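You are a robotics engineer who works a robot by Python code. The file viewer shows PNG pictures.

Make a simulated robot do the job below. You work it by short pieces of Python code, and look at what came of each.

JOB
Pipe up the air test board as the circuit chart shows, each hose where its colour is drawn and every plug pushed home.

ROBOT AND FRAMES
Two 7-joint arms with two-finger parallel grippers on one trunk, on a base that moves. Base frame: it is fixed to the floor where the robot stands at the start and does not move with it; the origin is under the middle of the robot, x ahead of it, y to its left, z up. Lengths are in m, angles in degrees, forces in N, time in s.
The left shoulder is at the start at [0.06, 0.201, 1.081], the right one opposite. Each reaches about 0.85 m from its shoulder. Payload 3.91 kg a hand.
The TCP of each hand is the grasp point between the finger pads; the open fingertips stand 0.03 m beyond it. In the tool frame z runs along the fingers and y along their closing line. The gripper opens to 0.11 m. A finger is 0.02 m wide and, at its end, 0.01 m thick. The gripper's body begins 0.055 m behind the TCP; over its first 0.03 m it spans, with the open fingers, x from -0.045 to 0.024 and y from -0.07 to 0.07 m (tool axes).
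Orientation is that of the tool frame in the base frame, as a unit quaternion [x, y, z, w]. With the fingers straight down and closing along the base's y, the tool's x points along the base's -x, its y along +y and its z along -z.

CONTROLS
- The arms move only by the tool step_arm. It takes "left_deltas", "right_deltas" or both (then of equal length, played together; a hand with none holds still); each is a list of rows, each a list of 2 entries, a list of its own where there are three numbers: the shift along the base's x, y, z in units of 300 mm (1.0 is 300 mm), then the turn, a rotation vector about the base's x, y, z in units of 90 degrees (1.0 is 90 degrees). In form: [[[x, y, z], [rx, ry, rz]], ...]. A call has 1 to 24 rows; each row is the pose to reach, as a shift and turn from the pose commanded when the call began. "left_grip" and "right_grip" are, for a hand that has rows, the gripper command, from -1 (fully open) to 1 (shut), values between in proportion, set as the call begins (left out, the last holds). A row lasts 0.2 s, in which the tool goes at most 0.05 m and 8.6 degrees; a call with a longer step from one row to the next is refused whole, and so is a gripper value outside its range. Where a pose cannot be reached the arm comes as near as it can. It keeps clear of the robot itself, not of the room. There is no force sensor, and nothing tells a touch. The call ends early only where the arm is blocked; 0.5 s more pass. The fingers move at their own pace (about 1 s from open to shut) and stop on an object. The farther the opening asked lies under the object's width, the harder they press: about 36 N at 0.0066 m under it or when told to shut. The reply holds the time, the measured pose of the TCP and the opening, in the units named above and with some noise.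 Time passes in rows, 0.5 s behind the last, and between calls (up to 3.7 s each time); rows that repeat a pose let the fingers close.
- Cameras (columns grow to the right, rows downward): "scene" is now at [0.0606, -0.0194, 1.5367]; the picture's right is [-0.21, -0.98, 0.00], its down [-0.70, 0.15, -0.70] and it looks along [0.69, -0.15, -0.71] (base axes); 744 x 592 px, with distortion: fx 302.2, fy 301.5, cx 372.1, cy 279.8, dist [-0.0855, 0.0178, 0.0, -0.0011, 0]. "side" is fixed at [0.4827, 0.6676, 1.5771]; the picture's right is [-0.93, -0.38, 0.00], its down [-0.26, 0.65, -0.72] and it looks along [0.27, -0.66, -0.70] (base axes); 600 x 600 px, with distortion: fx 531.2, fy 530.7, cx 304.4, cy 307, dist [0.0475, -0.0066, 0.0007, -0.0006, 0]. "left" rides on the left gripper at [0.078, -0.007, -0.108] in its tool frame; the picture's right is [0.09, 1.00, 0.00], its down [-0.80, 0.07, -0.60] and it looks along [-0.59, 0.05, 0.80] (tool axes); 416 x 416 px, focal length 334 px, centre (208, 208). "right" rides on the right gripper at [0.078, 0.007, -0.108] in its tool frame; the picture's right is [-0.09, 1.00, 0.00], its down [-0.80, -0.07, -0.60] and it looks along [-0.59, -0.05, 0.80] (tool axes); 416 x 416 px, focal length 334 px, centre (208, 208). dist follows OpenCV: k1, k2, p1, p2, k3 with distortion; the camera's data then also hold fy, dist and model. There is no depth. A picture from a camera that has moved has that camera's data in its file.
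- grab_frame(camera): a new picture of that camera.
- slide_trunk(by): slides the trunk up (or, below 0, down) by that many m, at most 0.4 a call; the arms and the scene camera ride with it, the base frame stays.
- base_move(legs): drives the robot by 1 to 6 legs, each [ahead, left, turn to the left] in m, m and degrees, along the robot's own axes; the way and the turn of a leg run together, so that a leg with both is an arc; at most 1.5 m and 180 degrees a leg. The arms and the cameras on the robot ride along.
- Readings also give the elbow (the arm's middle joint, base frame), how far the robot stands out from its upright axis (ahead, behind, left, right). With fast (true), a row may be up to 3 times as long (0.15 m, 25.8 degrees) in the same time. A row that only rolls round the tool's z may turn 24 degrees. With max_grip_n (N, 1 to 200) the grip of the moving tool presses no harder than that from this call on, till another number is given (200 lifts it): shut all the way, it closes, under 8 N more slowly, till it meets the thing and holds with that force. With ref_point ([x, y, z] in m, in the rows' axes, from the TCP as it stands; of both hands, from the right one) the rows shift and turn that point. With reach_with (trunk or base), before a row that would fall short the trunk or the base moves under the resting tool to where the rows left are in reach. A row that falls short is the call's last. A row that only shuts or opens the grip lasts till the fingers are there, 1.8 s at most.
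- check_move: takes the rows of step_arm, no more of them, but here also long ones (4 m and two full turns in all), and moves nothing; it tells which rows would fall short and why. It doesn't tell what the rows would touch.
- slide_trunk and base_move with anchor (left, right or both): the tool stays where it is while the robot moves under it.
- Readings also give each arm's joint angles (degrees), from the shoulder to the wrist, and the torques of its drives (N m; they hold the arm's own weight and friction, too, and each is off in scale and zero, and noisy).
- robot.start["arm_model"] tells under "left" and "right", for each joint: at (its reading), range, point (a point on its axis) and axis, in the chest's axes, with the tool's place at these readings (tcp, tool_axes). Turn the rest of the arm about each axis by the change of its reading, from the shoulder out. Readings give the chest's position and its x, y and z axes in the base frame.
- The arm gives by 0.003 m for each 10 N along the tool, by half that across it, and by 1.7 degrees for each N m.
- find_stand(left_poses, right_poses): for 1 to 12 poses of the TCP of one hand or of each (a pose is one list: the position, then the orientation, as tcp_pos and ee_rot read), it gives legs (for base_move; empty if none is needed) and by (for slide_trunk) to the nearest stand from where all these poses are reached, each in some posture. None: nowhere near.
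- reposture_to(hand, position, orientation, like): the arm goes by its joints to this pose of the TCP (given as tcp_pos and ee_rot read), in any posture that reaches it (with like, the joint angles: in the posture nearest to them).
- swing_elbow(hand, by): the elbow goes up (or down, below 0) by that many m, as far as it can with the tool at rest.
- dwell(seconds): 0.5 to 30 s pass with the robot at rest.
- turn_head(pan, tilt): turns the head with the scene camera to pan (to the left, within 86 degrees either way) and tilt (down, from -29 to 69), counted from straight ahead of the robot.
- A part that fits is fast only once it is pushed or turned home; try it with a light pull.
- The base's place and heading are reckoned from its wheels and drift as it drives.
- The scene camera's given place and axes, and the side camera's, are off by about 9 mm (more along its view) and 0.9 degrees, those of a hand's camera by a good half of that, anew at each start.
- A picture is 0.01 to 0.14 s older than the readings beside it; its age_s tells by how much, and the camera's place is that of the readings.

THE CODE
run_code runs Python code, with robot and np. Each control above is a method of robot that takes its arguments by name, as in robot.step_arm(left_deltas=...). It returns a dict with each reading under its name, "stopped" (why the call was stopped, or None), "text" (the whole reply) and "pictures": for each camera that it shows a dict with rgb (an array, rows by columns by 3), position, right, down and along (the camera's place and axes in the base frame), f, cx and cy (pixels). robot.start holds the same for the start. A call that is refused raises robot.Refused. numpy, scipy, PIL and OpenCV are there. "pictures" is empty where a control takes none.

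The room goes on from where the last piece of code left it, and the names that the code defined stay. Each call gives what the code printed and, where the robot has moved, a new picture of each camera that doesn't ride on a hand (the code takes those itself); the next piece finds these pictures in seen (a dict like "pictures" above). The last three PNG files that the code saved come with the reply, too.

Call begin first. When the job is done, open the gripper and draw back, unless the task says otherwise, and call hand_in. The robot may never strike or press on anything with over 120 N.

Request:
begin()

```text
The code runs in /workdir/runs/start0.
t: 0.0
left_tcp_pos: [0.4956, 0.1582, 1.1186]
left_ee_rot: [0.0, 1.0, 0.0, 0.0]
left_grip_width: 0.11
left_joint angles: [-15.9, 26.7, 0.2, 79.5, -19.6, 80.2, 20.5]
left_joint torques: [-5.07, -11.61, 3.18, -6.0, -0.01, 0.03, -0.06]
left_elbow: [0.2038, 0.2649, 1.3794]
right_tcp_pos: [0.3927, -0.2103, 1.0833]
right_ee_rot: [0.0, 1.0, 0.0, -0.001]
right_grip_width: 0.1102
right_joint angles: [-6.6, 9.5, 4.8, 106.2, -21.8, 69.8, 19.9]
right_joint torques: [-3.18, -8.0, 2.53, -5.87, -0.07, 0.02, 0.01]
right_elbow: [0.1132, -0.3107, 1.3972]
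trunk travel left (down, up): [-0.525, 0.065]
robot x, y, heading: [0.0011, -0.0004, 0.0]
stands out: [0.544, 0.287, 0.336, 0.379]
chest position: [0.0027, -0.0004, 1.0811]
chest axes: [[1.0, 0.0, -0.0017], [0.0, 1.0, 0.0002], [0.0017, -0.0002, 1.0]]
head pan, tilt: [-12.2, 45.4]
at 0 s; pictures: scene, side
```

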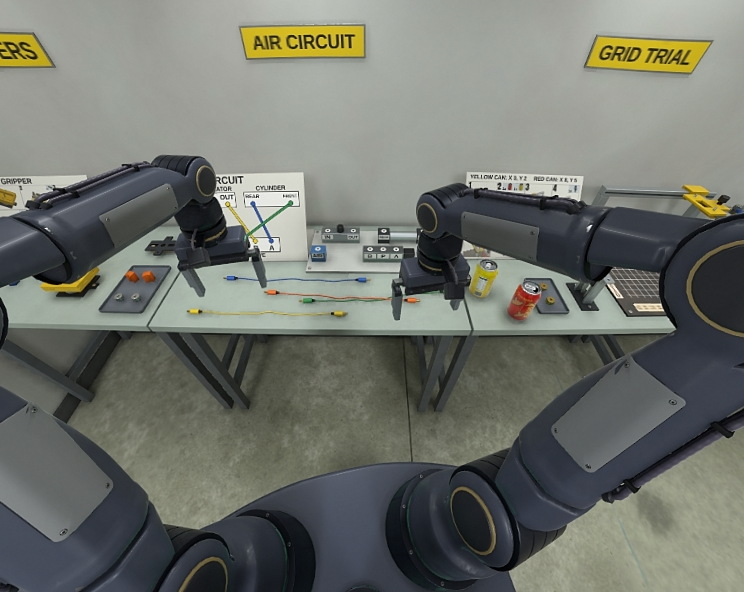

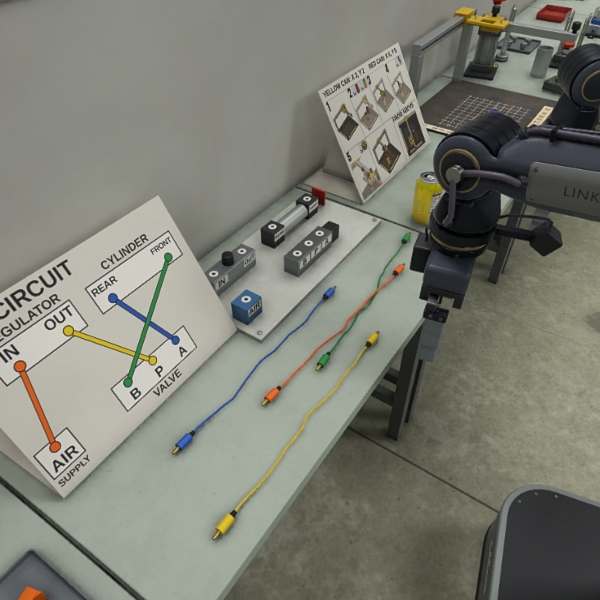

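```python
import json
from PIL import Image
s=robot.start
print(s.keys())
for k,v in s.items():
    if k not in('pictures','text'): print(k,v)
for c,p in s['pictures'].items():
    print(c,{k:v for k,v in p.items() if k!='rgb'})
def save(a,name,box=None,sc=1):
    im=Image.fromarray(a)
    if box: im=im.crop(box)
    im=im.resize((int(im.width*sc),int(im.height*sc)),Image.BICUBIC)
    im.save(name)
save(s['pictures']['scene']['rgb'],'a.png',(150,150,500,350),3)
save(s['pictures']['side']['rgb'],'b.png',(150,170,450,430),3.5)
```

```text
dict_keys(['stopped', 'text', 't', 'left_tcp_pos', 'left_ee_rot', 'left_grip_width', 'left_joint angles', 'left_joint torques', 'left_elbow', 'right_tcp_pos', 'right_ee_rot', 'right_grip_width', 'right_joint angles', 'right_joint torques', 'right_elbow', 'trunk travel left (down, up)', 'robot x, y, heading', 'stands out', 'chest position', 'chest axes', 'head pan, tilt', 'pictures', 'arm_model'])
stopped None
t 0.0
left_tcp_pos [0.4956, 0.1582, 1.1186]
left_ee_rot [0.0, 1.0, 0.0, 0.0]
left_grip_width 0.11
left_joint angles [-15.9, 26.7, 0.2, 79.5, -19.6, 80.2, 20.5]
left_joint torques [-5.07, -11.61, 3.18, -6.0, -0.01, 0.03, -0.06]
left_elbow [0.2038, 0.2649, 1.3794]
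right_tcp_pos [0.3927, -0.2103, 1.0833]
right_ee_rot [0.0, 1.0, 0.0, -0.001]
right_grip_width 0.1102
right_joint angles [-6.6, 9.5, 4.8, 106.2, -21.8, 69.8, 19.9]
right_joint torques [-3.18, -8.0, 2.53, -5.87, -0.07, 0.02, 0.01]
right_elbow [0.1132, -0.3107, 1.3972]
trunk travel left (down, up) [-0.525, 0.065]
robot x, y, heading [0.0011, -0.0004, 0.0]
stands out [0.544, 0.287, 0.336, 0.379]
chest position [0.0027, -0.0004, 1.0811]
chest axes [[1.0, 0.0, -0.0017], [0.0, 1.0, 0.0002], [0.0017, -0.0002, 1.0]]
head pan, tilt [-12.2, 45.4]
arm_model {'left': {'at': [-15.88, 26.66, 0.18, 79.47, -19.63, 80.19, 20.5], 'range': [[-129.0, 129.0], [-84.0, 118.0], [-147.0, 147.0], [2.0, 152.0], [-164.0, 164.0], [-115.0, 115.0], [-172.0, 172.0]], 'point': [[0.0584, 0.1464, -0.1509], [0.0582, 0.2016, 0.0003], [0.1018, 0.221, 0.0898], [0.2035, 0.2662, 0.2985], [0.2957, 0.2318, 0.2817], [0.4916, 0.1586, 0.2461], [0.4918, 0.1586, 0.1761]], 'axis': [[-0.0016, 0.3431, 0.9393], [0.2742, 0.9035, -0.3295], [-0.43, -0.1913, -0.8823], [0.2769, 0.9022, -0.3306], [-0.9234, 0.345, 0.1681], [0.3501, 0.9367, 0.0007], [-0.0024, 0.0002, 1.0]], 'slides': [False, False, False, False, False, False, False], 'tcp': [0.4921, 0.1586, 0.0411], 'tool_axes': [[-1.0, -0.0001, -0.0024], [-0.0001, 1.0, -0.0001], [0.0024, -0.0002, -1.0]]}, 'right': {'at': [-6.55, 9.48, 4.79, 106.18, -21.83, 69.85, 19.88], 'range': [[-129.0, 129.0], [-84.0, 118.0], [-147.0, 147.0], [2.0, 152.0], [-164.0, 164.0], [-115.0, 115.0], [-172.0, 172.0]], 'point': [[0.0584, -0.1461, -0.1508], [0.0582, -0.2012, 0.0004], [0.0746, -0.2337, 0.095], [0.1129, -0.3095, 0.3158], [0.2011, -0.2776, 0.2816], [0.3886, -0.2099, 0.209], [0.3888, -0.2099, 0.139]], 'axis': [[0.0016, 0.3427, -0.9394], [-0.1147, 0.9333, 0.3403], [0.162, -0.3204, 0.9333], [-0.1961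, 0.9165, 0.3487], [0.8837, 0.3193, -0.3424], [-0.3401, 0.9404, -0.0008], [0.0025, 0.0, -1.0]], 'slides': [False, False, False, False, False, False, False], 'tcp': [0.3891, -0.2099, 0.004], 'tool_axes': [[-1.0, -0.0001, -0.0025], [-0.0001, 1.0, 0.0], [0.0025, 0.0, -1.0]]}}
scene {'position': array([ 0.0606, -0.0194,  1.5367]), 'right': array([-2.117e-01, -9.773e-01,  2.000e-04]), 'down': array([-0.6968,  0.1508, -0.7013]), 'along': array([ 0.6853, -0.1486, -0.7129]), 'f': 302.2, 'cx': 372.1, 'cy': 279.8, 'fy': 301.5, 'dist': array([-0.0855,  0.0178,  0.    , -0.0011,  0.    ]), 'model': 'radial', 'age_s': 0.028}
right {'position': array([ 0.3153, -0.204 ,  1.1912]), 'right': array([0.0872, 0.9962, 0.001 ]), 'down': array([ 0.8015, -0.0708,  0.5938]), 'along': array([ 0.5916, -0.0511, -0.8046]), 'f': 334.1, 'cx': 208.0, 'cy': 208.0, 'age_s': 0.042}
left {'position': array([0.4183, 0.1519, 1.23  ]), 'right': array([-8.830e-02,  9.961e-01, -2.000e-04]), 'down': array([0.8011, 0.0711, 0.5943]), 'along': array([ 0.5921,  0.0523, -0.8042]), 'f': 334.1, 'cx': 208.0, 'cy': 208.0, 'age_s': 0.038}
side {'position': array([0.4827, 0.6676, 1.5771]), 'right': array([-0.9258, -0.378 ,  0.    ]), 'down': array([-0.2636,  0.6455, -0.7168]), 'along': array([ 0.271 , -0.6636, -0.6972]), 'f': 531.2, 'cx': 304.4, 'cy': 307.0, 'fy': 530.7, 'dist': array([ 0.0475, -0.0066,  0.0007, -0.0006,  0.    ]), 'model': 'radial', 'age_s': 0.093}
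at 0 s; pictures: a.png, b.png
```

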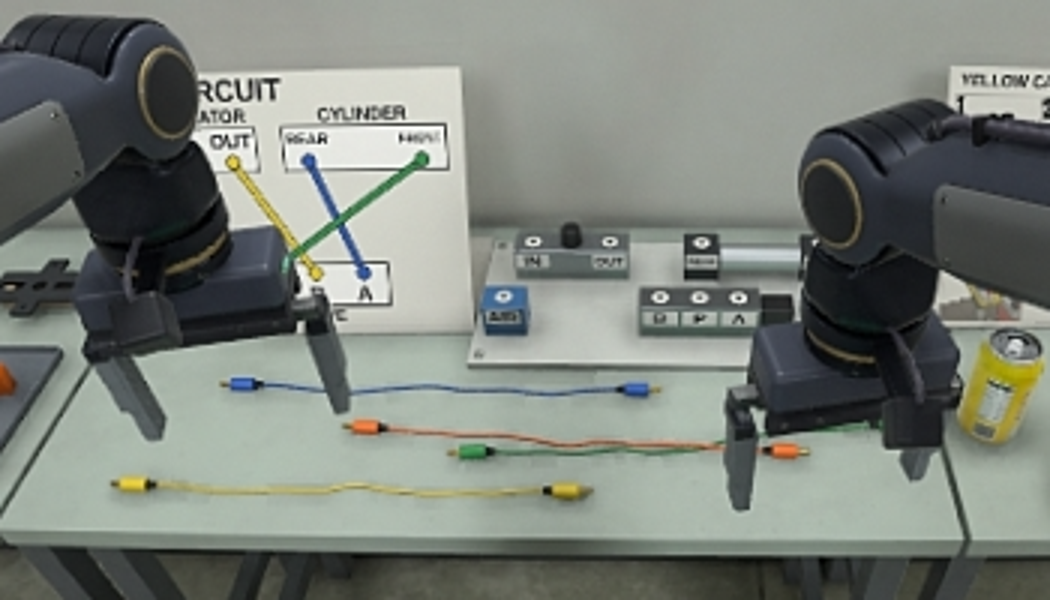

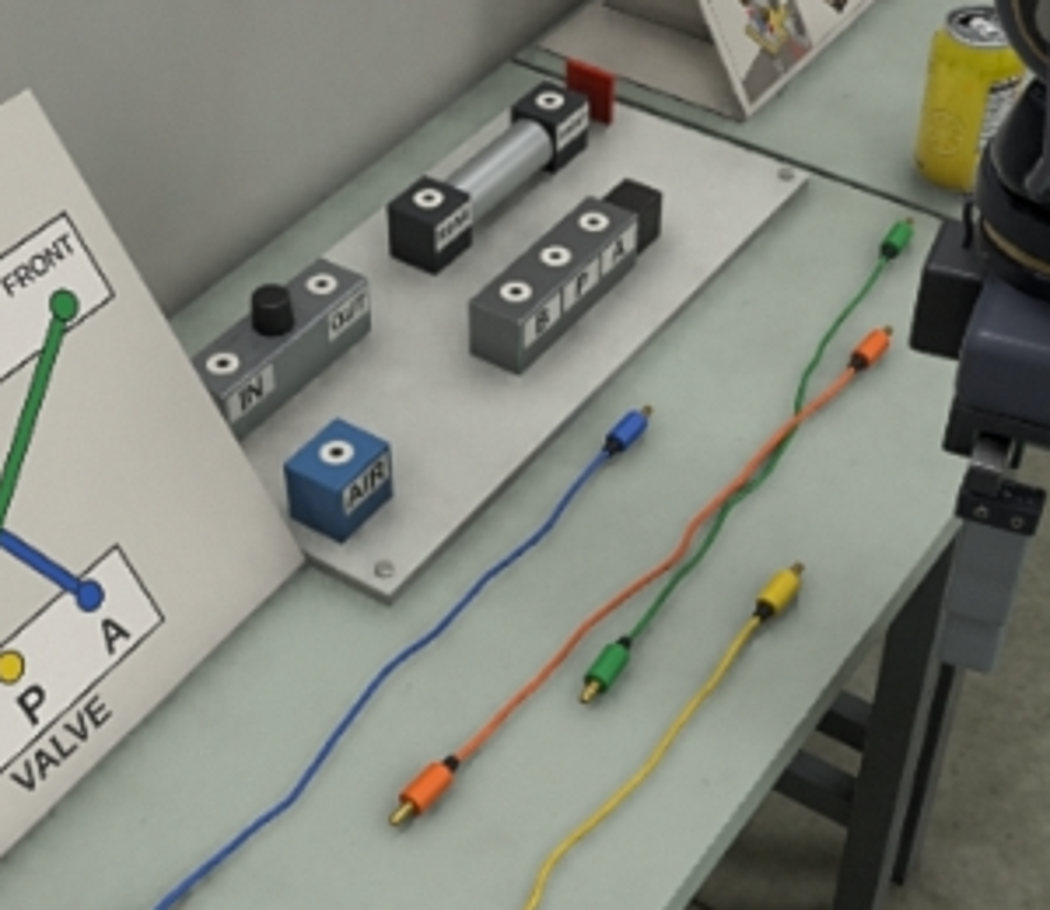

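```python
import cv2
from scipy.spatial.transform import Rotation as Rot
np.set_printoptions(precision=4,suppress=True,linewidth=160)
def Kof(p): return np.array([[p['f'],0,p['cx']],[0,p.get('fy',p['f']),p['cy']],[0,0,1.]])
def Rof(p):
    M=np.array([p['right'],p['down'],p['along']],float).T
    u,_,vt=np.linalg.svd(M); return u@vt
def ray(p,uv):
    d=np.array(p.get('dist',np.zeros(5)),float)
    n=cv2.undistortPoints(np.array([[uv]],float),Kof(p),d)[0,0]
    v=Rof(p)@np.array([n[0],n[1],1.]); return np.array(p['position'],float),v/np.linalg.norm(v)
def proj(p,X):
    X=np.atleast_2d(X).astype(float)
    Xc=(X-np.array(p['position']))@Rof(p)
    uv,_=cv2.projectPoints(Xc,np.zeros(3),np.zeros(3),Kof(p),np.array(p.get('dist',np.zeros(5)),float))
    return uv[:,0].squeeze()
def tri(obs):
    A=np.zeros((3,3));b=np.zeros(3);rs=[]
    for p,uv in obs:
        o,d=ray(p,uv);M=np.eye(3)-np.outer(d,d);A+=M;b+=M@o;rs.append((o,M))
    X=np.linalg.solve(A,b)
    return X,[round(float(np.linalg.norm(M@(X-o))),4) for o,M in rs]
def onz(p,uv,z):
    o,d=ray(p,uv); return o+d*(z-o[2])/d[2]
sc=s['pictures']['scene'];sd=s['pictures']['side']
A=lambda u,v:(150+u/3-.33,150+v/3-.33)
B=lambda u,v:(150+u/3.5-.36,170+v/3.5-.36)
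pts={'AIR':(A(505,296),B(337,452)),'IN':(A(533,241),B(222,363)),'OUT':(A(610,241),B(321,284)),'REAR':(A(702,242),B(428,198)),
'B':(A(660,297),B(516,291)),'P':(A(700,297),B(555,256)),'A':(A(739,297),B(593,221)),
'blueR':(A(636,389),B(628,430)),'orL':(A(367,427),B(427,787)),'orR':(A(783,452),B(872,347)),'grL':(A(472,452),B(607,666)),'yeR':(A(567,491),B(780,590)),
'blueL':(A(242,384),(184.5,441)),'yeL':(A(134,484),(225,524)),'boardFL':(A(469,365),B(387,600))}
for k,(a,b) in pts.items(): print(k,*tri([(sc,a),(sd,b)]))
save(s['pictures']['left']['rgb'],'a.png',None,2)
save(s['pictures']['right']['rgb'],'b.png',None,2)
```

```text
AIR [ 0.8862 -0.0033  0.8612] [0.0107, 0.0107]
IN [ 0.9841 -0.0466  0.8621] [0.0111, 0.0111]
OUT [ 0.9661 -0.1399  0.8598] [0.0115, 0.0115]
REAR [ 0.9436 -0.2518  0.8573] [0.0113, 0.0113]
B [ 0.8495 -0.1789  0.8589] [0.0102, 0.0102]
P [ 0.8416 -0.2245  0.8568] [0.0106, 0.0106]
A [ 0.8325 -0.2689  0.8566] [0.0105, 0.0105]
blueR [ 0.7558 -0.1317  0.8117] [0.009, 0.009]
orL [0.7558 0.1622 0.8171] [0.0089, 0.0089]
orR [ 0.6377 -0.267   0.8077] [0.0071, 0.0071]
grL [0.6996 0.0531 0.815 ] [0.0078, 0.0078]
yeR [ 0.6302 -0.0373  0.8121] [0.0075, 0.0075]
blueL [0.8463 0.3021 0.8228] [0.0094, 0.0094]
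yeL [0.7198 0.398  0.8239] [0.0084, 0.0084]
boardFL [0.8331 0.0492 0.8116] [0.0103, 0.0103]
at 0 s; pictures: a.png, b.png
```

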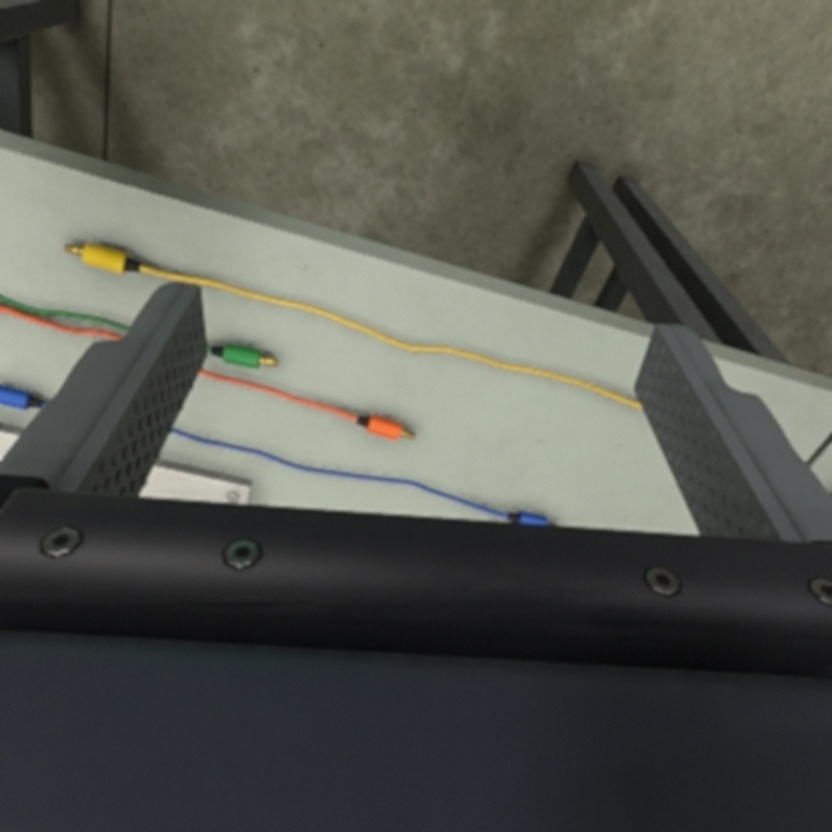

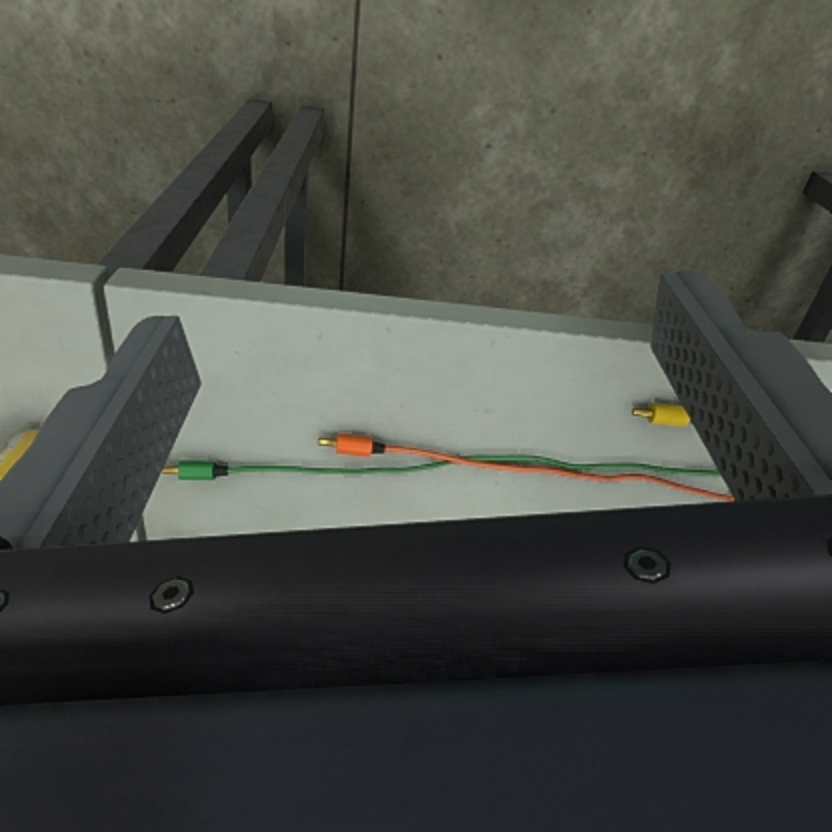

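```python
for uv in [(150,331),(470,335),(462,226),(305,226),(222,407),(420,410),(438,410)]:
    z=0.803 if uv[1]<400 else 0
    X=onz(sc,uv,z); a=np.radians(11); print(uv,X,'v,u',X[0]*np.cos(a)-X[1]*np.sin(a),X[0]*np.sin(a)+X[1]*np.cos(a))
AM=s['arm_model']
def fk(h,q,full=False):
    m=AM[h];R=np.eye(3);t=np.zeros(3);P=[];Ax=[]
    for i in range(7):
        p=np.array(m['point'][i]);a=np.array(m['axis'][i]);a=a/np.linalg.norm(a)
        P.append(R@p+t);Ax.append(R@a)
        Ri=Rot.from_rotvec(a*np.radians(q[i]-m['at'][i])).as_matrix()
        t=R@(p-Ri@p)+t;R=R@Ri
    pos=R@np.array(m['tcp'])+t;Rt=R@np.array(m['tool_axes']).T
    return (pos,Rt,np.array(P),np.array(Ax)) if full else (pos,Rt)
def ik(h,pos,Rt,q0,it=80,center=0.3):
    rg=np.array(AM[h]['range']);mid=rg.mean(1);half=(rg[:,1]-rg[:,0])/2
    q=np.array(q0,float)
    for k in range(it):
        p,R,P,Ax=fk(h,q,True)
        e=np.r_[pos-p,0.3*Rot.from_matrix(Rt@R.T).as_rotvec()]
        J=np.vstack([np.cross(Ax,p-P).T,0.3*Ax.T])
        Ji=J.T@np.linalg.inv(J@J.T+1e-4*np.eye(6))
        g=-((q-mid)/half)**3*center*(k<it-10)
        dq=Ji@e+(np.eye(7)-Ji@J)@g
        n=np.abs(dq).max()
        if n>0.3:dq*=0.3/n
        q=np.clip(q+np.degrees(dq),rg[:,0]+1,rg[:,1]-1)
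    p,R=fk(h,q)
    return q,np.linalg.norm(p-pos)+0.3*np.linalg.norm(Rot.from_matrix(Rt@R.T).as_rotvec())
def Rpick(psi,th):
    # psi: heading of plug tip; camera on the tip side (up)
    a=np.array([np.cos(np.radians(psi)),np.sin(np.radians(psi)),0]);t=np.radians(th);up=np.array([0,0,1.])
    z=a*np.sin(t)-up*np.cos(t);x=a*np.cos(t)+up*np.sin(t)
    return np.array([x,np.cross(z,x),z]).T
def Rins(phi,th):
    # phi: heading the fingers point to; plug straight down
    b=np.array([np.cos(np.radians(phi)),np.sin(np.radians(phi)),0]);t=np.radians(th);up=np.array([0,0,1.])
    z=b*np.cos(t)-up*np.sin(t);x=-b*np.sin(t)-up*np.cos(t)
    return np.array([x,np.cross(z,x),z]).T
ub,vb,zc=0.05,0.25,1.081
def T(v,u,z): return np.array([v-vb,u-ub,z-zc])
for nm,h,v,u,psi in [('blueR','left',.767,.015,-90),('orR','left',.677,-.14,-90),('grR','left',.70,-.26,-90),('yeR','left',.626,.084,-90),('grR','right',.70,-.26,-90),('orR','right',.677,-.14,-90),('blueL','right',.773,.458,90),('orL','right',.711,.303,90),('grL','right',.677,.186,90),('yeL','right',.631,.528,90),('orL','left',.711,.303,90),('yeL','left',.631,.528,90)]:
    R=Rpick(psi,50);q,e=ik(h,T(v,u,.81)-0.02*R[:,2],R,AM[h]['at']);print(nm,h,q.round(),round(e,4),fk(h,q,True)[2][3]+[0,0,zc])
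for nm,v,u in [('AIR',.87,.166),('IN',.975,.142),('OUT',.975,.047),('REAR',.975,-.067),('FRONT',.975,-.21),('B',.87,-.0135),('A',.87,-.105)]:
  for h in('left','right'):
    R=Rins(0,50);q,e=ik(h,T(v,u,.875)-0.02*R[:,2],R,AM[h]['at']);print(nm,h,q.round(),round(e,4),fk(h,q,True)[2][3]+[0,0,zc])
```

```text
(150, 331) [0.6949 0.5318 0.803 ] v,u 0.5806362270467241 0.6546105207960785
(470, 335) [ 0.4842 -0.4037  0.803 ] v,u 0.5523541730631818 -0.3038454646539528
(462, 226) [ 0.9958 -0.6074  0.803 ] v,u 1.0933623007511388 -0.4062327190955759
(305, 226) [1.1327 0.0339 0.803 ] v,u 1.1054249474280624 0.2493924147644306
(222, 407) [0.799  0.6127 0.    ] v,u 0.6673587985880612 0.7539325297360702
(420, 410) [ 0.5791 -0.381   0.    ] v,u 0.6411277325812079 -0.26347189948514826
(438, 410) [ 0.5583 -0.4704  0.    ] v,u 0.6378455947692255 -0.35523353142639513
blueR left [ 3. 67.  8. 85. 41. 36. 55.] 0.0 [0.369  0.2638 1.1985]
orR left [-7. 75. 22. 93. 51. 11. 52.] 0.0 [0.3816 0.1941 1.1792]
grR left [-29.  83.  10.  70.  55.  20.  68.] 0.0 [0.3509 0.0606 1.1742]
yeR left [ 25.  58.  19. 117.  44.  20.  34.] 0.0 [0.3178 0.3753 1.2104]
grR right [-28.  69. -33. 100. -56.  47. -29.] 0.0 [ 0.3383 -0.1049  1.2441]
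orR right [-39.  73. -25.  97. -44.  58. -27.] 0.0 [ 0.309  -0.0419  1.2424]
blueL right [-38. 114.  -1.   3.  32.  49. 111.] 0.0179 [0.3011 0.0255 1.02  ]
orL right [-21.  79.  12.  77.  53.  20.  62.] 0.0 [ 0.3688 -0.1131  1.1811]
grL right [ 1. 71. 22. 99. 48. 12. 49.] 0.0 [ 0.3777 -0.243   1.1831]
yeL right [-55. 100.  -4.  38.  54.  25. 100.] 0.0 [0.2499 0.0746 1.1183]
orL left [-32.  72. -30.  95. -49.  54. -31.] 0.0 [0.3306 0.0773 1.238 ]
yeL left [-12.  64. -45. 112. -91.  29. -10.] 0.0 [0.3539 0.1943 1.2448]
AIR left [-36.  60. -38.  98. -21.  -6.  39.] 0.0 [0.2936 0.0973 1.3002]
AIR right [-51.  75. -29.  72. -36.  21.  73.] 0.0 [0.2627 0.0092 1.2491]
IN left [-22.  67. -23.  69. -32.  13.  41.] 0.0 [0.3453 0.1369 1.2475]
IN right [-33.  82. -16.  45. -39.  33.  56.] 0.0 [ 0.3397 -0.0478  1.1883]
OUT left [-30.  74. -22.  60. -34.  21.  51.] 0.0 [0.3395 0.0829 1.2261]
OUT right [-29.  73. -21.  61. -37.  21.  52.] 0.0 [ 0.3415 -0.0899  1.2282]
REAR left [-34.  85. -16.  39. -36.  36.  55.] 0.0 [0.3374 0.0341 1.1718]
REAR right [-19.  65. -21.  71. -35.  12.  41.] 0.0 [ 0.3474 -0.1581  1.2508]
FRONT left [-37. 117.  -8.   3. -32.  75.  38.] 0.4195 [ 0.299  -0.021   0.9997]
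FRONT right [  3.  57.  -8.  72. -32.  10.  18.] 0.0 [ 0.3422 -0.2772  1.2481]
B left [-52.  73. -36.  81. -27.  12.  64.] 0.0 [ 0.2573 -0.0031  1.2621]
B right [-43.  64. -40.  95. -23.  -2.  48.] 0.0 [ 0.2802 -0.0559  1.2907]
A left [-51.  79. -26.  64. -36.  27.  73.] 0.0 [ 0.2648 -0.0188  1.2329]
A right [-30.  57. -37.  99. -26.  -8.  38.] 0.0 [ 0.3013 -0.13    1.3051]
at 0 s; pictures: none, as the robot has not moved
```

```python
r=robot.base_move(legs=[[0,0,-11],[0.25,0.04,0]])
print(r['text'])
r=robot.turn_head(pan=0,tilt=48)
print(r['text'])
```

```text
t: 3.0
left_tcp_pos: [0.7763, 0.0492, 1.1195]
left_ee_rot: [0.098, 0.995, -0.001, -0.002]
left_grip_width: 0.11
left_joint angles: [-15.9, 26.8, 0.2, 79.3, -19.6, 80.3, 20.5]
left_joint torques: [-5.28, -12.42, 3.08, -5.68, 0.02, 0.06, -0.05]
left_elbow: [0.5128, 0.21, 1.3792]
right_tcp_pos: [0.6029, -0.2919, 1.0828]
right_ee_rot: [0.096, 0.995, 0.0, -0.001]
right_grip_width: 0.1102
right_joint angles: [-6.5, 9.5, 4.8, 106.1, -21.8, 69.9, 19.8]
right_joint torques: [-3.1, -8.53, 2.41, -5.91, -0.04, 0.07, -0.04]
right_elbow: [0.3067, -0.3361, 1.3963]
trunk travel left (down, up): [-0.525, 0.065]
robot x, y, heading: [0.2608, -0.0113, -10.9]
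stands out: [0.545, 0.287, 0.336, 0.379]
chest position: [0.26, -0.01, 1.0809]
chest axes: [[0.9812, -0.1929, -0.0021], [0.1929, 0.9812, 0.0001], [0.002, -0.0005, 1.0]]
head pan, tilt: [-12.2, 45.4]
t: 4.1
left_tcp_pos: [0.7751, 0.0503, 1.1207]
left_ee_rot: [0.098, 0.995, -0.001, -0.001]
left_grip_width: 0.11
left_joint angles: [-15.9, 26.7, 0.2, 79.3, -19.6, 80.3, 20.5]
left_joint torques: [-4.97, -11.68, 3.23, -5.93, 0.01, 0.02, -0.07]
left_elbow: [0.5134, 0.2103, 1.3776]
right_tcp_pos: [0.6031, -0.2916, 1.084]
right_ee_rot: [0.096, 0.995, 0.0, -0.001]
right_grip_width: 0.1102
right_joint angles: [-6.5, 9.5, 4.8, 106.1, -21.8, 69.9, 19.9]
right_joint torques: [-3.28, -7.77, 2.67, -5.97, -0.07, 0.03, -0.03]
right_elbow: [0.3127, -0.3363, 1.3945]
trunk travel left (down, up): [-0.525, 0.065]
robot x, y, heading: [0.2606, -0.0113, -10.9]
stands out: [0.545, 0.287, 0.336, 0.379]
chest position: [0.2595, -0.0099, 1.0809]
chest axes: [[0.9812, -0.1929, -0.0017], [0.1929, 0.9812, 0.0002], [0.0016, -0.0005, 1.0]]
head pan, tilt: [0.0, 48.0]
at 4 s; pictures: scene, side
```

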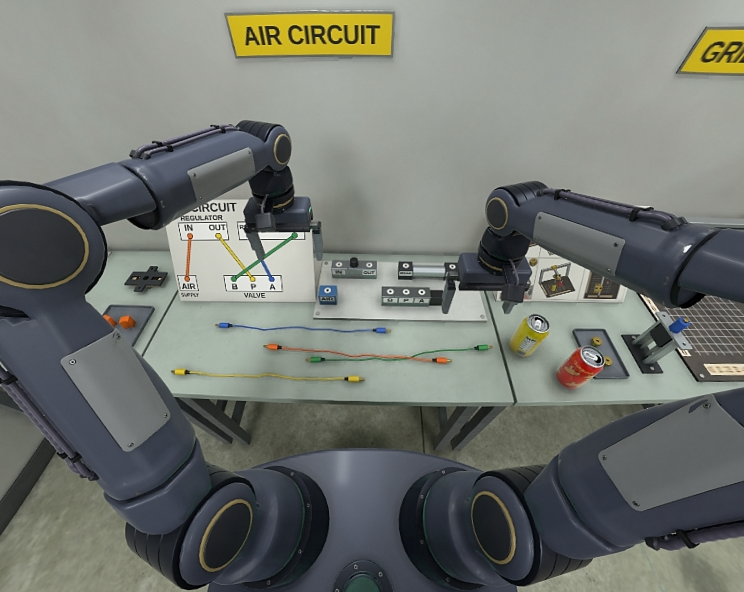

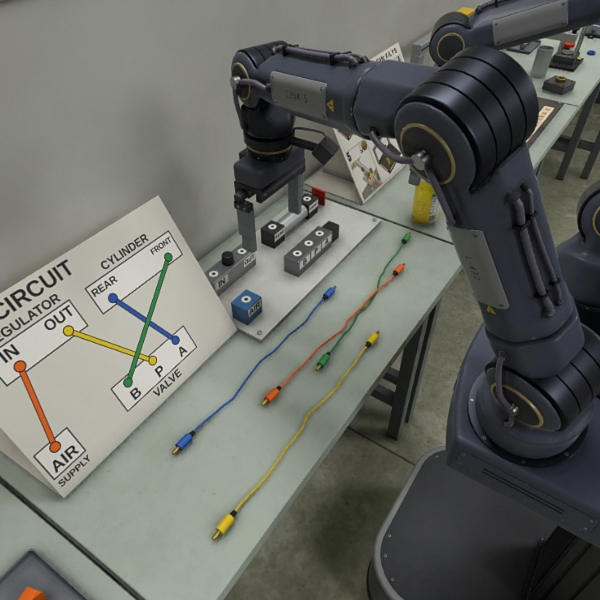

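```python
RW=Rot.from_euler('z',-11,degrees=True).as_matrix()  # table frame -> base frame
last={}
def pose(r,h): return RW.T@np.array(r[h+'_tcp_pos']),RW.T@Rot.from_quat(r[h+'_ee_rot']).as_matrix()
def picW(p):
    q=dict(p)
    for k in('position','right','down','along'): q[k]=RW.T@np.array(p[k],float)
    return q
r=robot.grab_frame(camera='left'); print(r.keys()); print(r['text'])
for i in range(5):
    r=robot.grab_frame(camera='left');p=picW(r['pictures']['left'])
    print(r.get('t'),r.get('left_tcp_pos'),r.get('left_ee_rot'),p['position'],p['along'],p['right'])
r2=robot.grab_frame(camera='right')
save(p['rgb'],'a.png',None,2);save(r2['pictures']['right']['rgb'],'b.png',None,2)
```

```text
dict_keys(['stopped', 'text', 'taken', 'pictures'])
taken
None None None [0.6737 0.1903 1.2309] [ 0.5906  0.0513 -0.8053] [-0.0859  0.9963  0.0005]
None None None [0.6737 0.1903 1.2309] [ 0.5906  0.0513 -0.8053] [-0.0859  0.9963  0.0005]
None None None [0.6737 0.1903 1.2309] [ 0.5906  0.0513 -0.8053] [-0.0859  0.9963  0.0005]
None None None [0.6737 0.1903 1.2309] [ 0.5906  0.0513 -0.8053] [-0.0859  0.9963  0.0005]
None None None [0.6737 0.1903 1.2309] [ 0.5906  0.0513 -0.8053] [-0.0859  0.9963  0.0005]
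at 4 s; pictures: a.png, b.png
```

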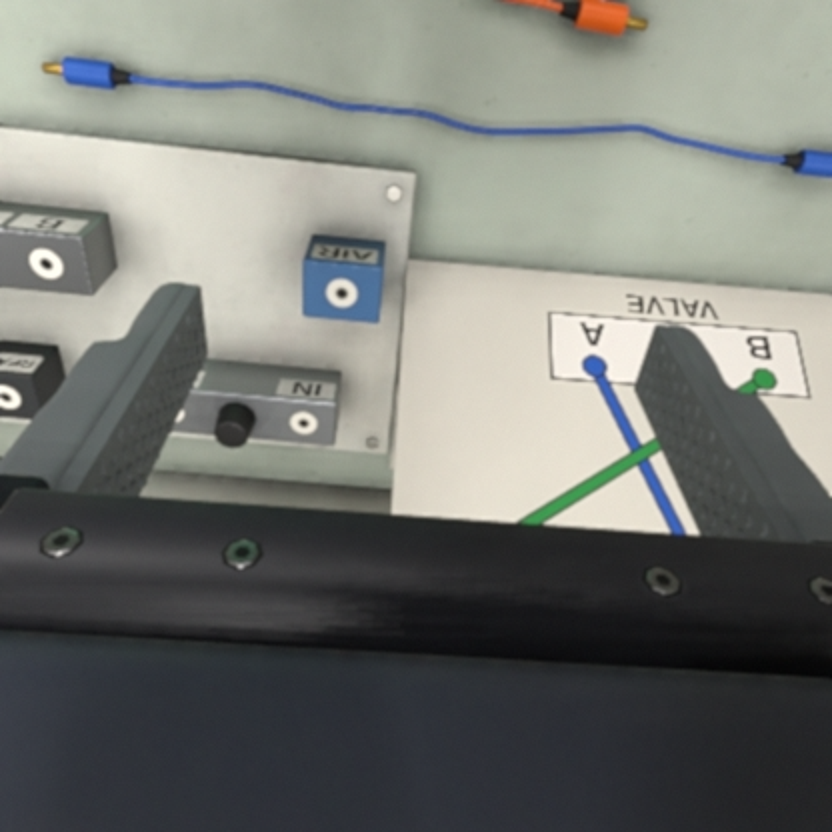

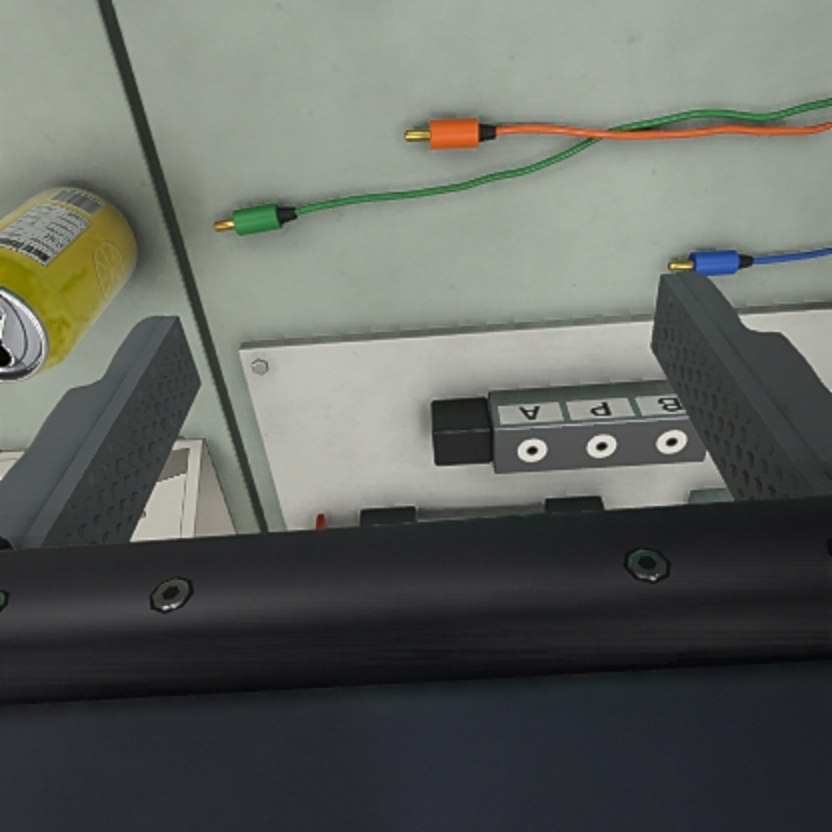

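```python
D={'left':[],'right':[]}
for i in range(12):
    r=robot.dwell(seconds=0.5)
    for h in D:
        p=picW(robot.grab_frame(camera=h)['pictures'][h]);P,R=pose(r,h)
        D[h].append(np.r_[P,np.degrees(Rot.from_matrix(R@np.diag([-1,1,-1])).as_rotvec()),p['position'],R.T@(p['position']-P),np.degrees(Rot.from_matrix(R.T@Rof(p)).as_rotvec())])
for h in D:
    a=np.array(D[h]);print(h,'\n',a.mean(0),'\n',a.std(0))
print(r['text'])
```

```text
left 
 [  0.7513   0.1973   1.1207  -0.1251   0.1031  -0.2501   0.6737   0.1903   1.2309   0.0777  -0.0075  -0.11   -29.5822 -26.8149  81.7606] 
 [0.     0.     0.     0.     0.     0.     0.     0.     0.     0.     0.     0.     0.0002 0.0004 0.0012]
right 
 [  0.6477  -0.1712   1.084   -0.011    0.1141  -0.022    0.5684  -0.1656   1.1904   0.0794   0.0055  -0.1062 -27.5631 -30.1236  91.5737] 
 [0.     0.     0.     0.     0.     0.     0.     0.     0.     0.     0.     0.     0.0026 0.0014 0.0019]
t: 10.2
left_tcp_pos: [0.7751, 0.0503, 1.1207]
left_ee_rot: [0.098, 0.995, -0.001, -0.001]
left_grip_width: 0.11
left_joint angles: [-15.9, 26.7, 0.2, 79.3, -19.6, 80.3, 20.5]
left_joint torques: [-5.0, -11.63, 3.0, -6.01, 0.01, 0.03, -0.03]
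left_elbow: [0.5134, 0.2103, 1.3776]
right_tcp_pos: [0.6031, -0.2916, 1.084]
right_ee_rot: [0.096, 0.995, 0.0, -0.001]
right_grip_width: 0.1102
right_joint angles: [-6.5, 9.5, 4.8, 106.1, -21.8, 69.9, 19.9]
right_joint torques: [-3.12, -7.77, 2.55, -5.93, -0.03, 0.06, -0.01]
right_elbow: [0.3127, -0.3363, 1.3945]
trunk travel left (down, up): [-0.525, 0.065]
robot x, y, heading: [0.2606, -0.0113, -10.9]
stands out: [0.545, 0.287, 0.336, 0.379]
chest position: [0.2595, -0.0099, 1.0809]
chest axes: [[0.9812, -0.1929, -0.0017], [0.1929, 0.9812, 0.0002], [0.0016, -0.0005, 1.0]]
head pan, tilt: [0.0, 48.0]
at 10 s; pictures: scene, side
```

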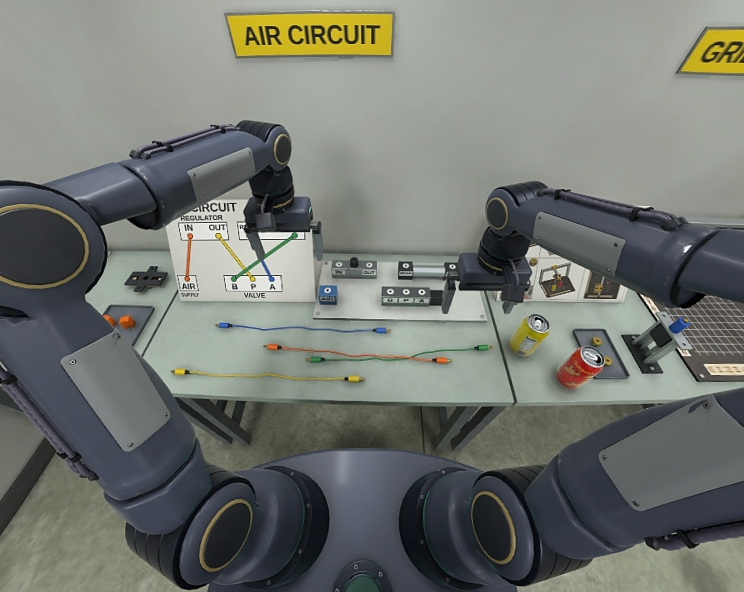

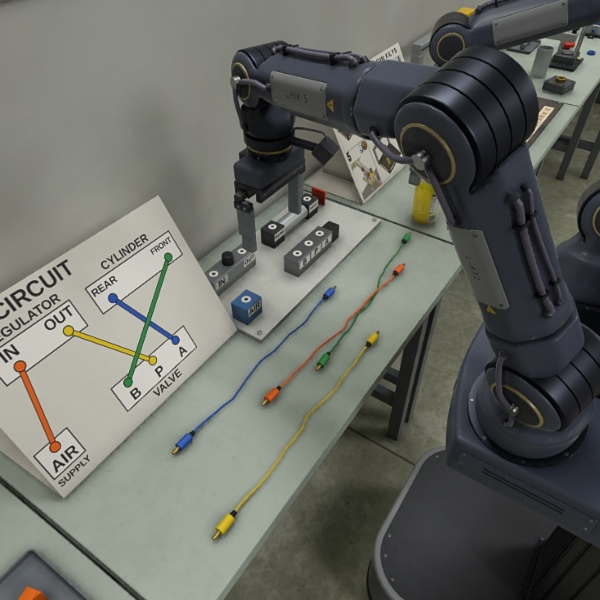

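```python
RD=np.diag([-1.,1,-1])
CMD={}
for h in('left','right'): CMD[h]=(pose(r,h)[0],RD.copy())
last=r
def rows_for(h,wps,step=0.035,rstep=6.5):
    p0,R0=CMD[h];out=[]
    for p1,R1 in wps:
        rv=Rot.from_matrix(R1@R0.T).as_rotvec()
        n=max(1,int(np.ceil(max(np.linalg.norm(p1-p0)/step,np.degrees(np.linalg.norm(rv))/rstep))))
        for i in range(1,n+1): out.append((p0+(p1-p0)*i/n,Rot.from_rotvec(rv*i/n).as_matrix()@R0))
        p0,R0=np.array(p1,float),R1
    return out
def deltas(h,ch):
    p0,R0=CMD[h]
    return [[(RW@(p-p0)/0.3).tolist(),(RW@Rot.from_matrix(R@R0.T).as_rotvec()/(np.pi/2)).tolist()] for p,R in ch]
def err(h,r=None):
    P,R=pose(r or last,h);return P-CMD[h][0],np.degrees(Rot.from_matrix(R@CMD[h][1].T).as_rotvec())
def play(h,rows,grip=None,**kw):
    global last
    for i in range(0,len(rows),24):
        ch=rows[i:i+24];a={h+'_deltas':deltas(h,ch)}
        if grip is not None:a[h+'_grip']=grip
        r=robot.step_arm(**a,**kw);last=r
        CMD[h]=(ch[-1][0].copy(),ch[-1][1].copy())
        e,er=err(h)
        if r['stopped'] or np.linalg.norm(e)>0.012 or np.linalg.norm(er)>3:
            print('STOP',r['stopped'],e,er);print(r['text']);raise RuntimeError('move fell short')
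    return r
def go(h,p=None,R=None,grip=None,step=0.035,rstep=6.5,hold=0,**kw):
    p=CMD[h][0] if p is None else np.array(p,float);R=CMD[h][1] if R is None else R
    rows=rows_for(h,[(p,R)],step,rstep);rows+= [rows[-1]]*hold
    return play(h,rows,grip,**kw)
def chk(h,wps):
    return robot.check_move(**{h+'_deltas':deltas(h,wps)})['text']
def snap(c):
    p=picW(robot.grab_frame(camera=c)['pictures'][c])
    if c in CMD: p['tcp']=pose(last,c);p['cmd']=CMD[c];p['hand']=c;p['q']=last[c+'_joint angles']
    return p
def eul(yaw=0,pitch=0,roll=0):
    # pitch>0: fingers point forward
    return Rot.from_euler('ZYX',[yaw,-pitch,roll],degrees=True).as_matrix()@RD
def mosaic(ps,name,cols=3,sc=1,box=None):
    ims=[Image.fromarray(p['rgb'] if isinstance(p,dict) else p) for p in ps]
    if box: ims=[i.crop(box) for i in ims]
    ims=[i.resize((int(i.width*sc),int(i.height*sc)),Image.BICUBIC) for i in ims]
    w=max(i.width for i in ims);hh=max(i.height for i in ims)
    M=Image.new('RGB',(w*cols,hh*((len(ims)+cols-1)//cols)))
    for k,i in enumerate(ims):M.paste(i,(k%cols*w,k//cols*hh))
    M.save(name)
go('right',[0.62,-0.33,1.10])
CAL={'left':[],'right':[]}
for p,e in [([.80,.08,1.08],(0,0,0)),([.86,.06,1.0],(0,0,0)),([.87,-.03,.98],(0,0,0)),([.84,.05,1.0],(-35,0,0)),([.78,.08,.98],(-15,25,0)),([.80,-.02,.98],(20,20,0)),([.88,-.02,1.03],(0,-10,15)),([.85,.05,1.02],(10,0,-20)),([.78,.0,.95],(0,35,0))]:
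    go('left',p,eul(*e),hold=1);v=snap('left');CAL['left'].append(v)
    print(err('left'),CMD['left'][1].T@(v['position']-CMD['left'][0]),v['tcp'][1].T@(v['position']-v['tcp'][0]),last['chest position'])
mosaic(CAL['left'],'a.png',3,1.2,(0,0,416,280))
```

```text
(array([ 0.    , -0.0009, -0.0009]), array([-0.1251,  0.1031, -0.2501])) [ 0.0784 -0.0076 -0.1089] [ 0.0785 -0.0073 -0.1096] [0.2592, -0.0109, 1.0813]
(array([-0.001 , -0.0017, -0.0011]), array([-0.011 ,  0.1141, -0.2501])) [ 0.0797 -0.0076 -0.1085] [ 0.0788 -0.0063 -0.1094] [0.2593, -0.011, 1.0813]
(array([-0.0015, -0.0007,  0.0009]), array([-0.011 ,  0.1141, -0.2501])) [ 0.0778 -0.0079 -0.1099] [ 0.0765 -0.0076 -0.1088] [0.2603, -0.0107, 1.0807]
(array([-0.0004, -0.0002,  0.0009]), array([ 0.2243, -0.0477, -0.051 ])) [ 0.0795 -0.0068 -0.1089] [ 0.0795 -0.0061 -0.1079] [0.2603, -0.0107, 1.0807]
(array([-0.0011,  0.0015, -0.0001]), array([ 0.0944,  0.2265, -0.0172])) [ 0.0762 -0.0061 -0.1105] [ 0.0753 -0.0072 -0.1096] [0.26, -0.0104, 1.0807]
(array([-0.0012, -0.0007,  0.001 ]), array([0.1008, 0.163 , 0.1094])) [ 0.0783 -0.0073 -0.1106] [ 0.0776 -0.0067 -0.1091] [0.26, -0.0108, 1.0811]
STOP None [-0.0186 -0.0003 -0.0112] [-2.3239 -6.9269  3.6641]
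t: 23.6
left_tcp_pos: [0.8417, -0.1843, 1.0188]
left_ee_rot: [0.069, 0.991, 0.11, -0.02]
left_grip_width: 0.11
left_joint angles: [-30.9, 86.2, -12.4, 2.8, -14.6, 109.9, 29.2]
left_joint torques: [-7.92, -21.42, 0.92, -5.74, -0.25, 0.15, -0.01]
left_elbow: [0.6087, -0.0332, 1.1617]
left hand out of reach, approached as far as the arm can: row 5 (row 5: joint 4 at its end (1 is at the shoulder); short by 0.006 m and 2.0 degrees)
right_tcp_pos: [0.5455, -0.4408, 1.0988]
right_ee_rot: [0.096, 0.995, 0.001, -0.001]
right_grip_width: 0.1102
right_joint angles: [8.1, 1.6, -6.4, 101.4, -20.1, 72.7, -9.3]
right_joint torques: [-2.5, -7.06, 2.39, -6.35, -0.02, -0.01, -0.05]
right_elbow: [0.2663, -0.3377, 1.3976]
left joints allow a turn about the tool's z of: [200.0, -140.0]
trunk travel left (down, up): [-0.525, 0.065]
robot x, y, heading: [0.2606, -0.0113, -10.9]
stands out: [0.673, 0.287, 0.295, 0.438]
chest position: [0.2603, -0.011, 1.0803]
chest axes: [[0.9812, -0.1929, -0.002], [0.1929, 0.9812, 0.0013], [0.0017, -0.0016, 1.0]]
head pan, tilt: [0.0, 48.0]
Traceback (most recent call last):
  File "code7", line 54, in <module>
    go('left',p,eul(*e),hold=1);v=snap('left');CAL['left'].append(v)
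    ~~^^^^^^^^^^^^^^^^^^^^^^^^^
  File "code7", line 33, in go
    return play(h,rows,grip,**kw)
  File "code7", line 28, in play
    print('STOP',r['stopped'],e,er);print(r['text']);raise RuntimeError('move fell short')
                                                     ^^^^^^^^^^^^^^^^^^^^^^^^^^^^^^^^^^^^^
RuntimeError: move fell short
at 24 s; pictures: scene, side
```

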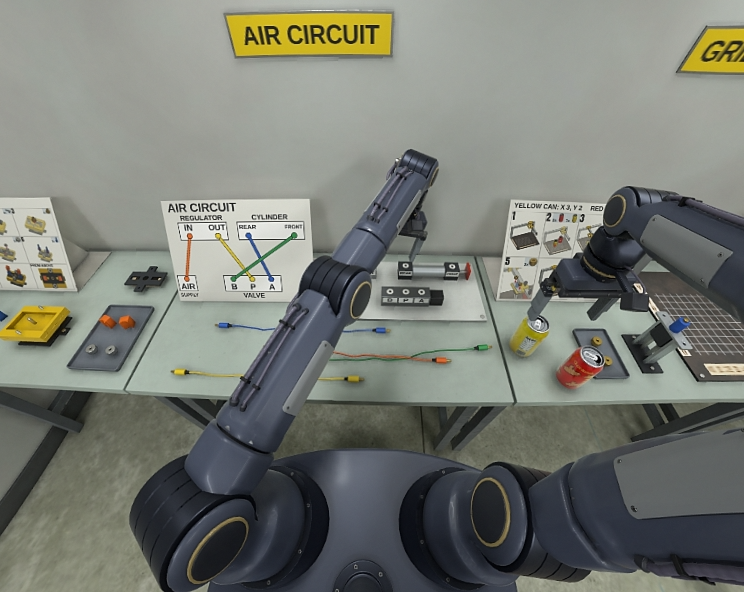

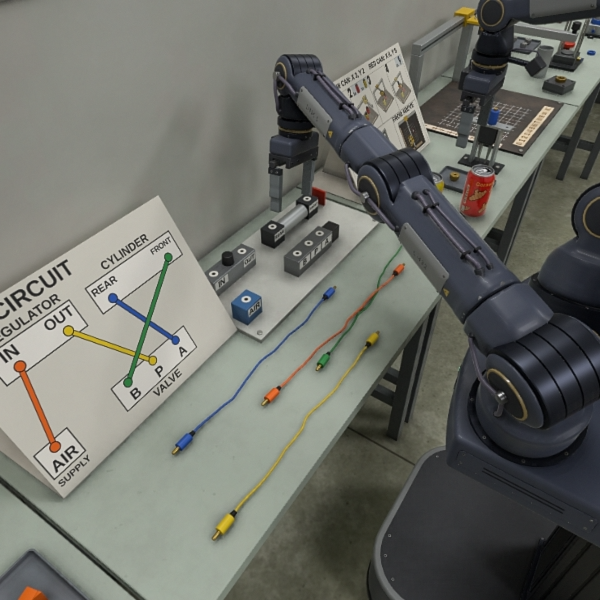

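```python
def resync(h):
    CMD[h]=pose(last,h)
resync('left')
for p,e in [([.83,.05,1.0],(10,5,-20)),([.78,.0,.95],(0,35,0)),([.80,.08,.97],(0,20,20))]:
    go('left',p,eul(*e),hold=1);v=snap('left');CAL['left'].append(v)
    print(err('left'),CMD['left'][1].T@(v['position']-CMD['left'][0]),v['tcp'][1].T@(v['position']-v['tcp'][0]),last['chest position'])
go('left',[0.62,0.36,1.10],eul())
for p,e in [([.80,-.08,1.06],(0,0,0)),([.85,-.12,1.0],(0,5,0)),([.86,-.03,.98],(0,5,0)),([.83,-.08,1.0],(35,0,0)),([.78,-.14,.98],(15,25,0)),([.80,-.08,.98],(-20,20,0)),([.82,-.1,1.0],(-10,10,20)),([.78,.0,.95],(0,35,0)),([.80,-.1,.97],(0,20,-20)),([.81,.06,.97],(20,20,0))]:
    go('right',p,eul(*e),hold=1);v=snap('right');CAL['right'].append(v)
    print(err('right'),CMD['right'][1].T@(v['position']-CMD['right'][0]),v['tcp'][1].T@(v['position']-v['tcp'][0]),last['chest position'])
go('right',[0.65,-0.25,1.08],eul())
mosaic(CAL['left'],'a.png',3,1.2,(0,0,416,280))
mosaic(CAL['right'],'b.png',3,1.2,(0,0,416,280))
```

```text
(array([ 0.0005,  0.0016, -0.0009]), array([ 0.2138, -0.0757,  0.3965])) [ 0.0778 -0.0061 -0.1088] [ 0.0781 -0.0069 -0.1095] [0.2595, -0.0114, 1.0819]
(array([ 0.0015,  0.0003, -0.0011]), array([-0.1177, -0.2069,  0.367 ])) [ 0.0774 -0.006  -0.108 ] [ 0.0776 -0.0056 -0.1101] [0.2592, -0.0116, 1.0819]
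(array([-0.0003,  0.0015, -0.0004]), array([-0.0399,  0.0413,  0.2349])) [ 0.0771 -0.0049 -0.1088] [ 0.077  -0.0059 -0.1094] [0.2592, -0.0117, 1.0819]
(array([ 0.0019, -0.0005,  0.    ]), array([-0.011 ,  0.1141, -0.022 ])) [ 0.0757  0.0074 -0.1072] [ 0.0778  0.0078 -0.107 ] [0.26, -0.0097, 1.0822]
(array([-0.0001,  0.0005,  0.0006]), array([-0.1075,  0.1506, -0.0377])) [ 0.0769  0.0061 -0.1107] [ 0.0772  0.0054 -0.1099] [0.2599, -0.0097, 1.0822]
(array([0.0002, 0.0007, 0.0006]), array([-0.1026,  0.1511, -0.1517])) [ 0.0775  0.0087 -0.1097] [ 0.078   0.0075 -0.1089] [0.2602, -0.0096, 1.0822]
(array([-0.0011,  0.0007,  0.0019]), array([-0.0448,  0.1055, -0.0987])) [ 0.0788  0.0091 -0.1093] [ 0.0785  0.0078 -0.1072] [0.2601, -0.0096, 1.0822]
(array([-0.0011, -0.0004,  0.0019]), array([ 0.0148,  0.2761, -0.108 ])) [ 0.0786  0.0068 -0.111 ] [ 0.0789  0.0068 -0.1084] [0.2602, -0.0097, 1.0813]
(array([-0.0013, -0.0006,  0.0011]), array([ 0.1406,  0.2333, -0.4502])) [ 0.078   0.0056 -0.1099] [ 0.078   0.0058 -0.1082] [0.2603, -0.0094, 1.0813]
(array([-0.0018,  0.0006, -0.0009]), array([-0.1401,  0.2498, -0.2252])) [ 0.0804  0.0066 -0.1079] [ 0.0787  0.0057 -0.1084] [0.2603, -0.0098, 1.0813]
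(array([-0.0003,  0.0018, -0.0013]), array([ 0.0671,  0.0305, -0.2924])) [ 0.0789  0.0073 -0.1065] [ 0.078   0.0049 -0.1074] [0.2599, -0.0104, 1.0811]
(array([-0.0019, -0.0002,  0.0023]), array([ 0.2793,  0.3436, -0.0106])) [ 0.0779  0.0066 -0.1119] [ 0.0775  0.0082 -0.1088] [0.2599, -0.0106, 1.0813]
(array([-0.0018, -0.0032,  0.001 ]), array([ 0.0907, -0.074 , -0.1385])) [ 0.0804  0.0064 -0.1103] [ 0.0779  0.0086 -0.1086] [0.2601, -0.0104, 1.0813]
at 53 s; pictures: scene, side, a.png, b.png
```

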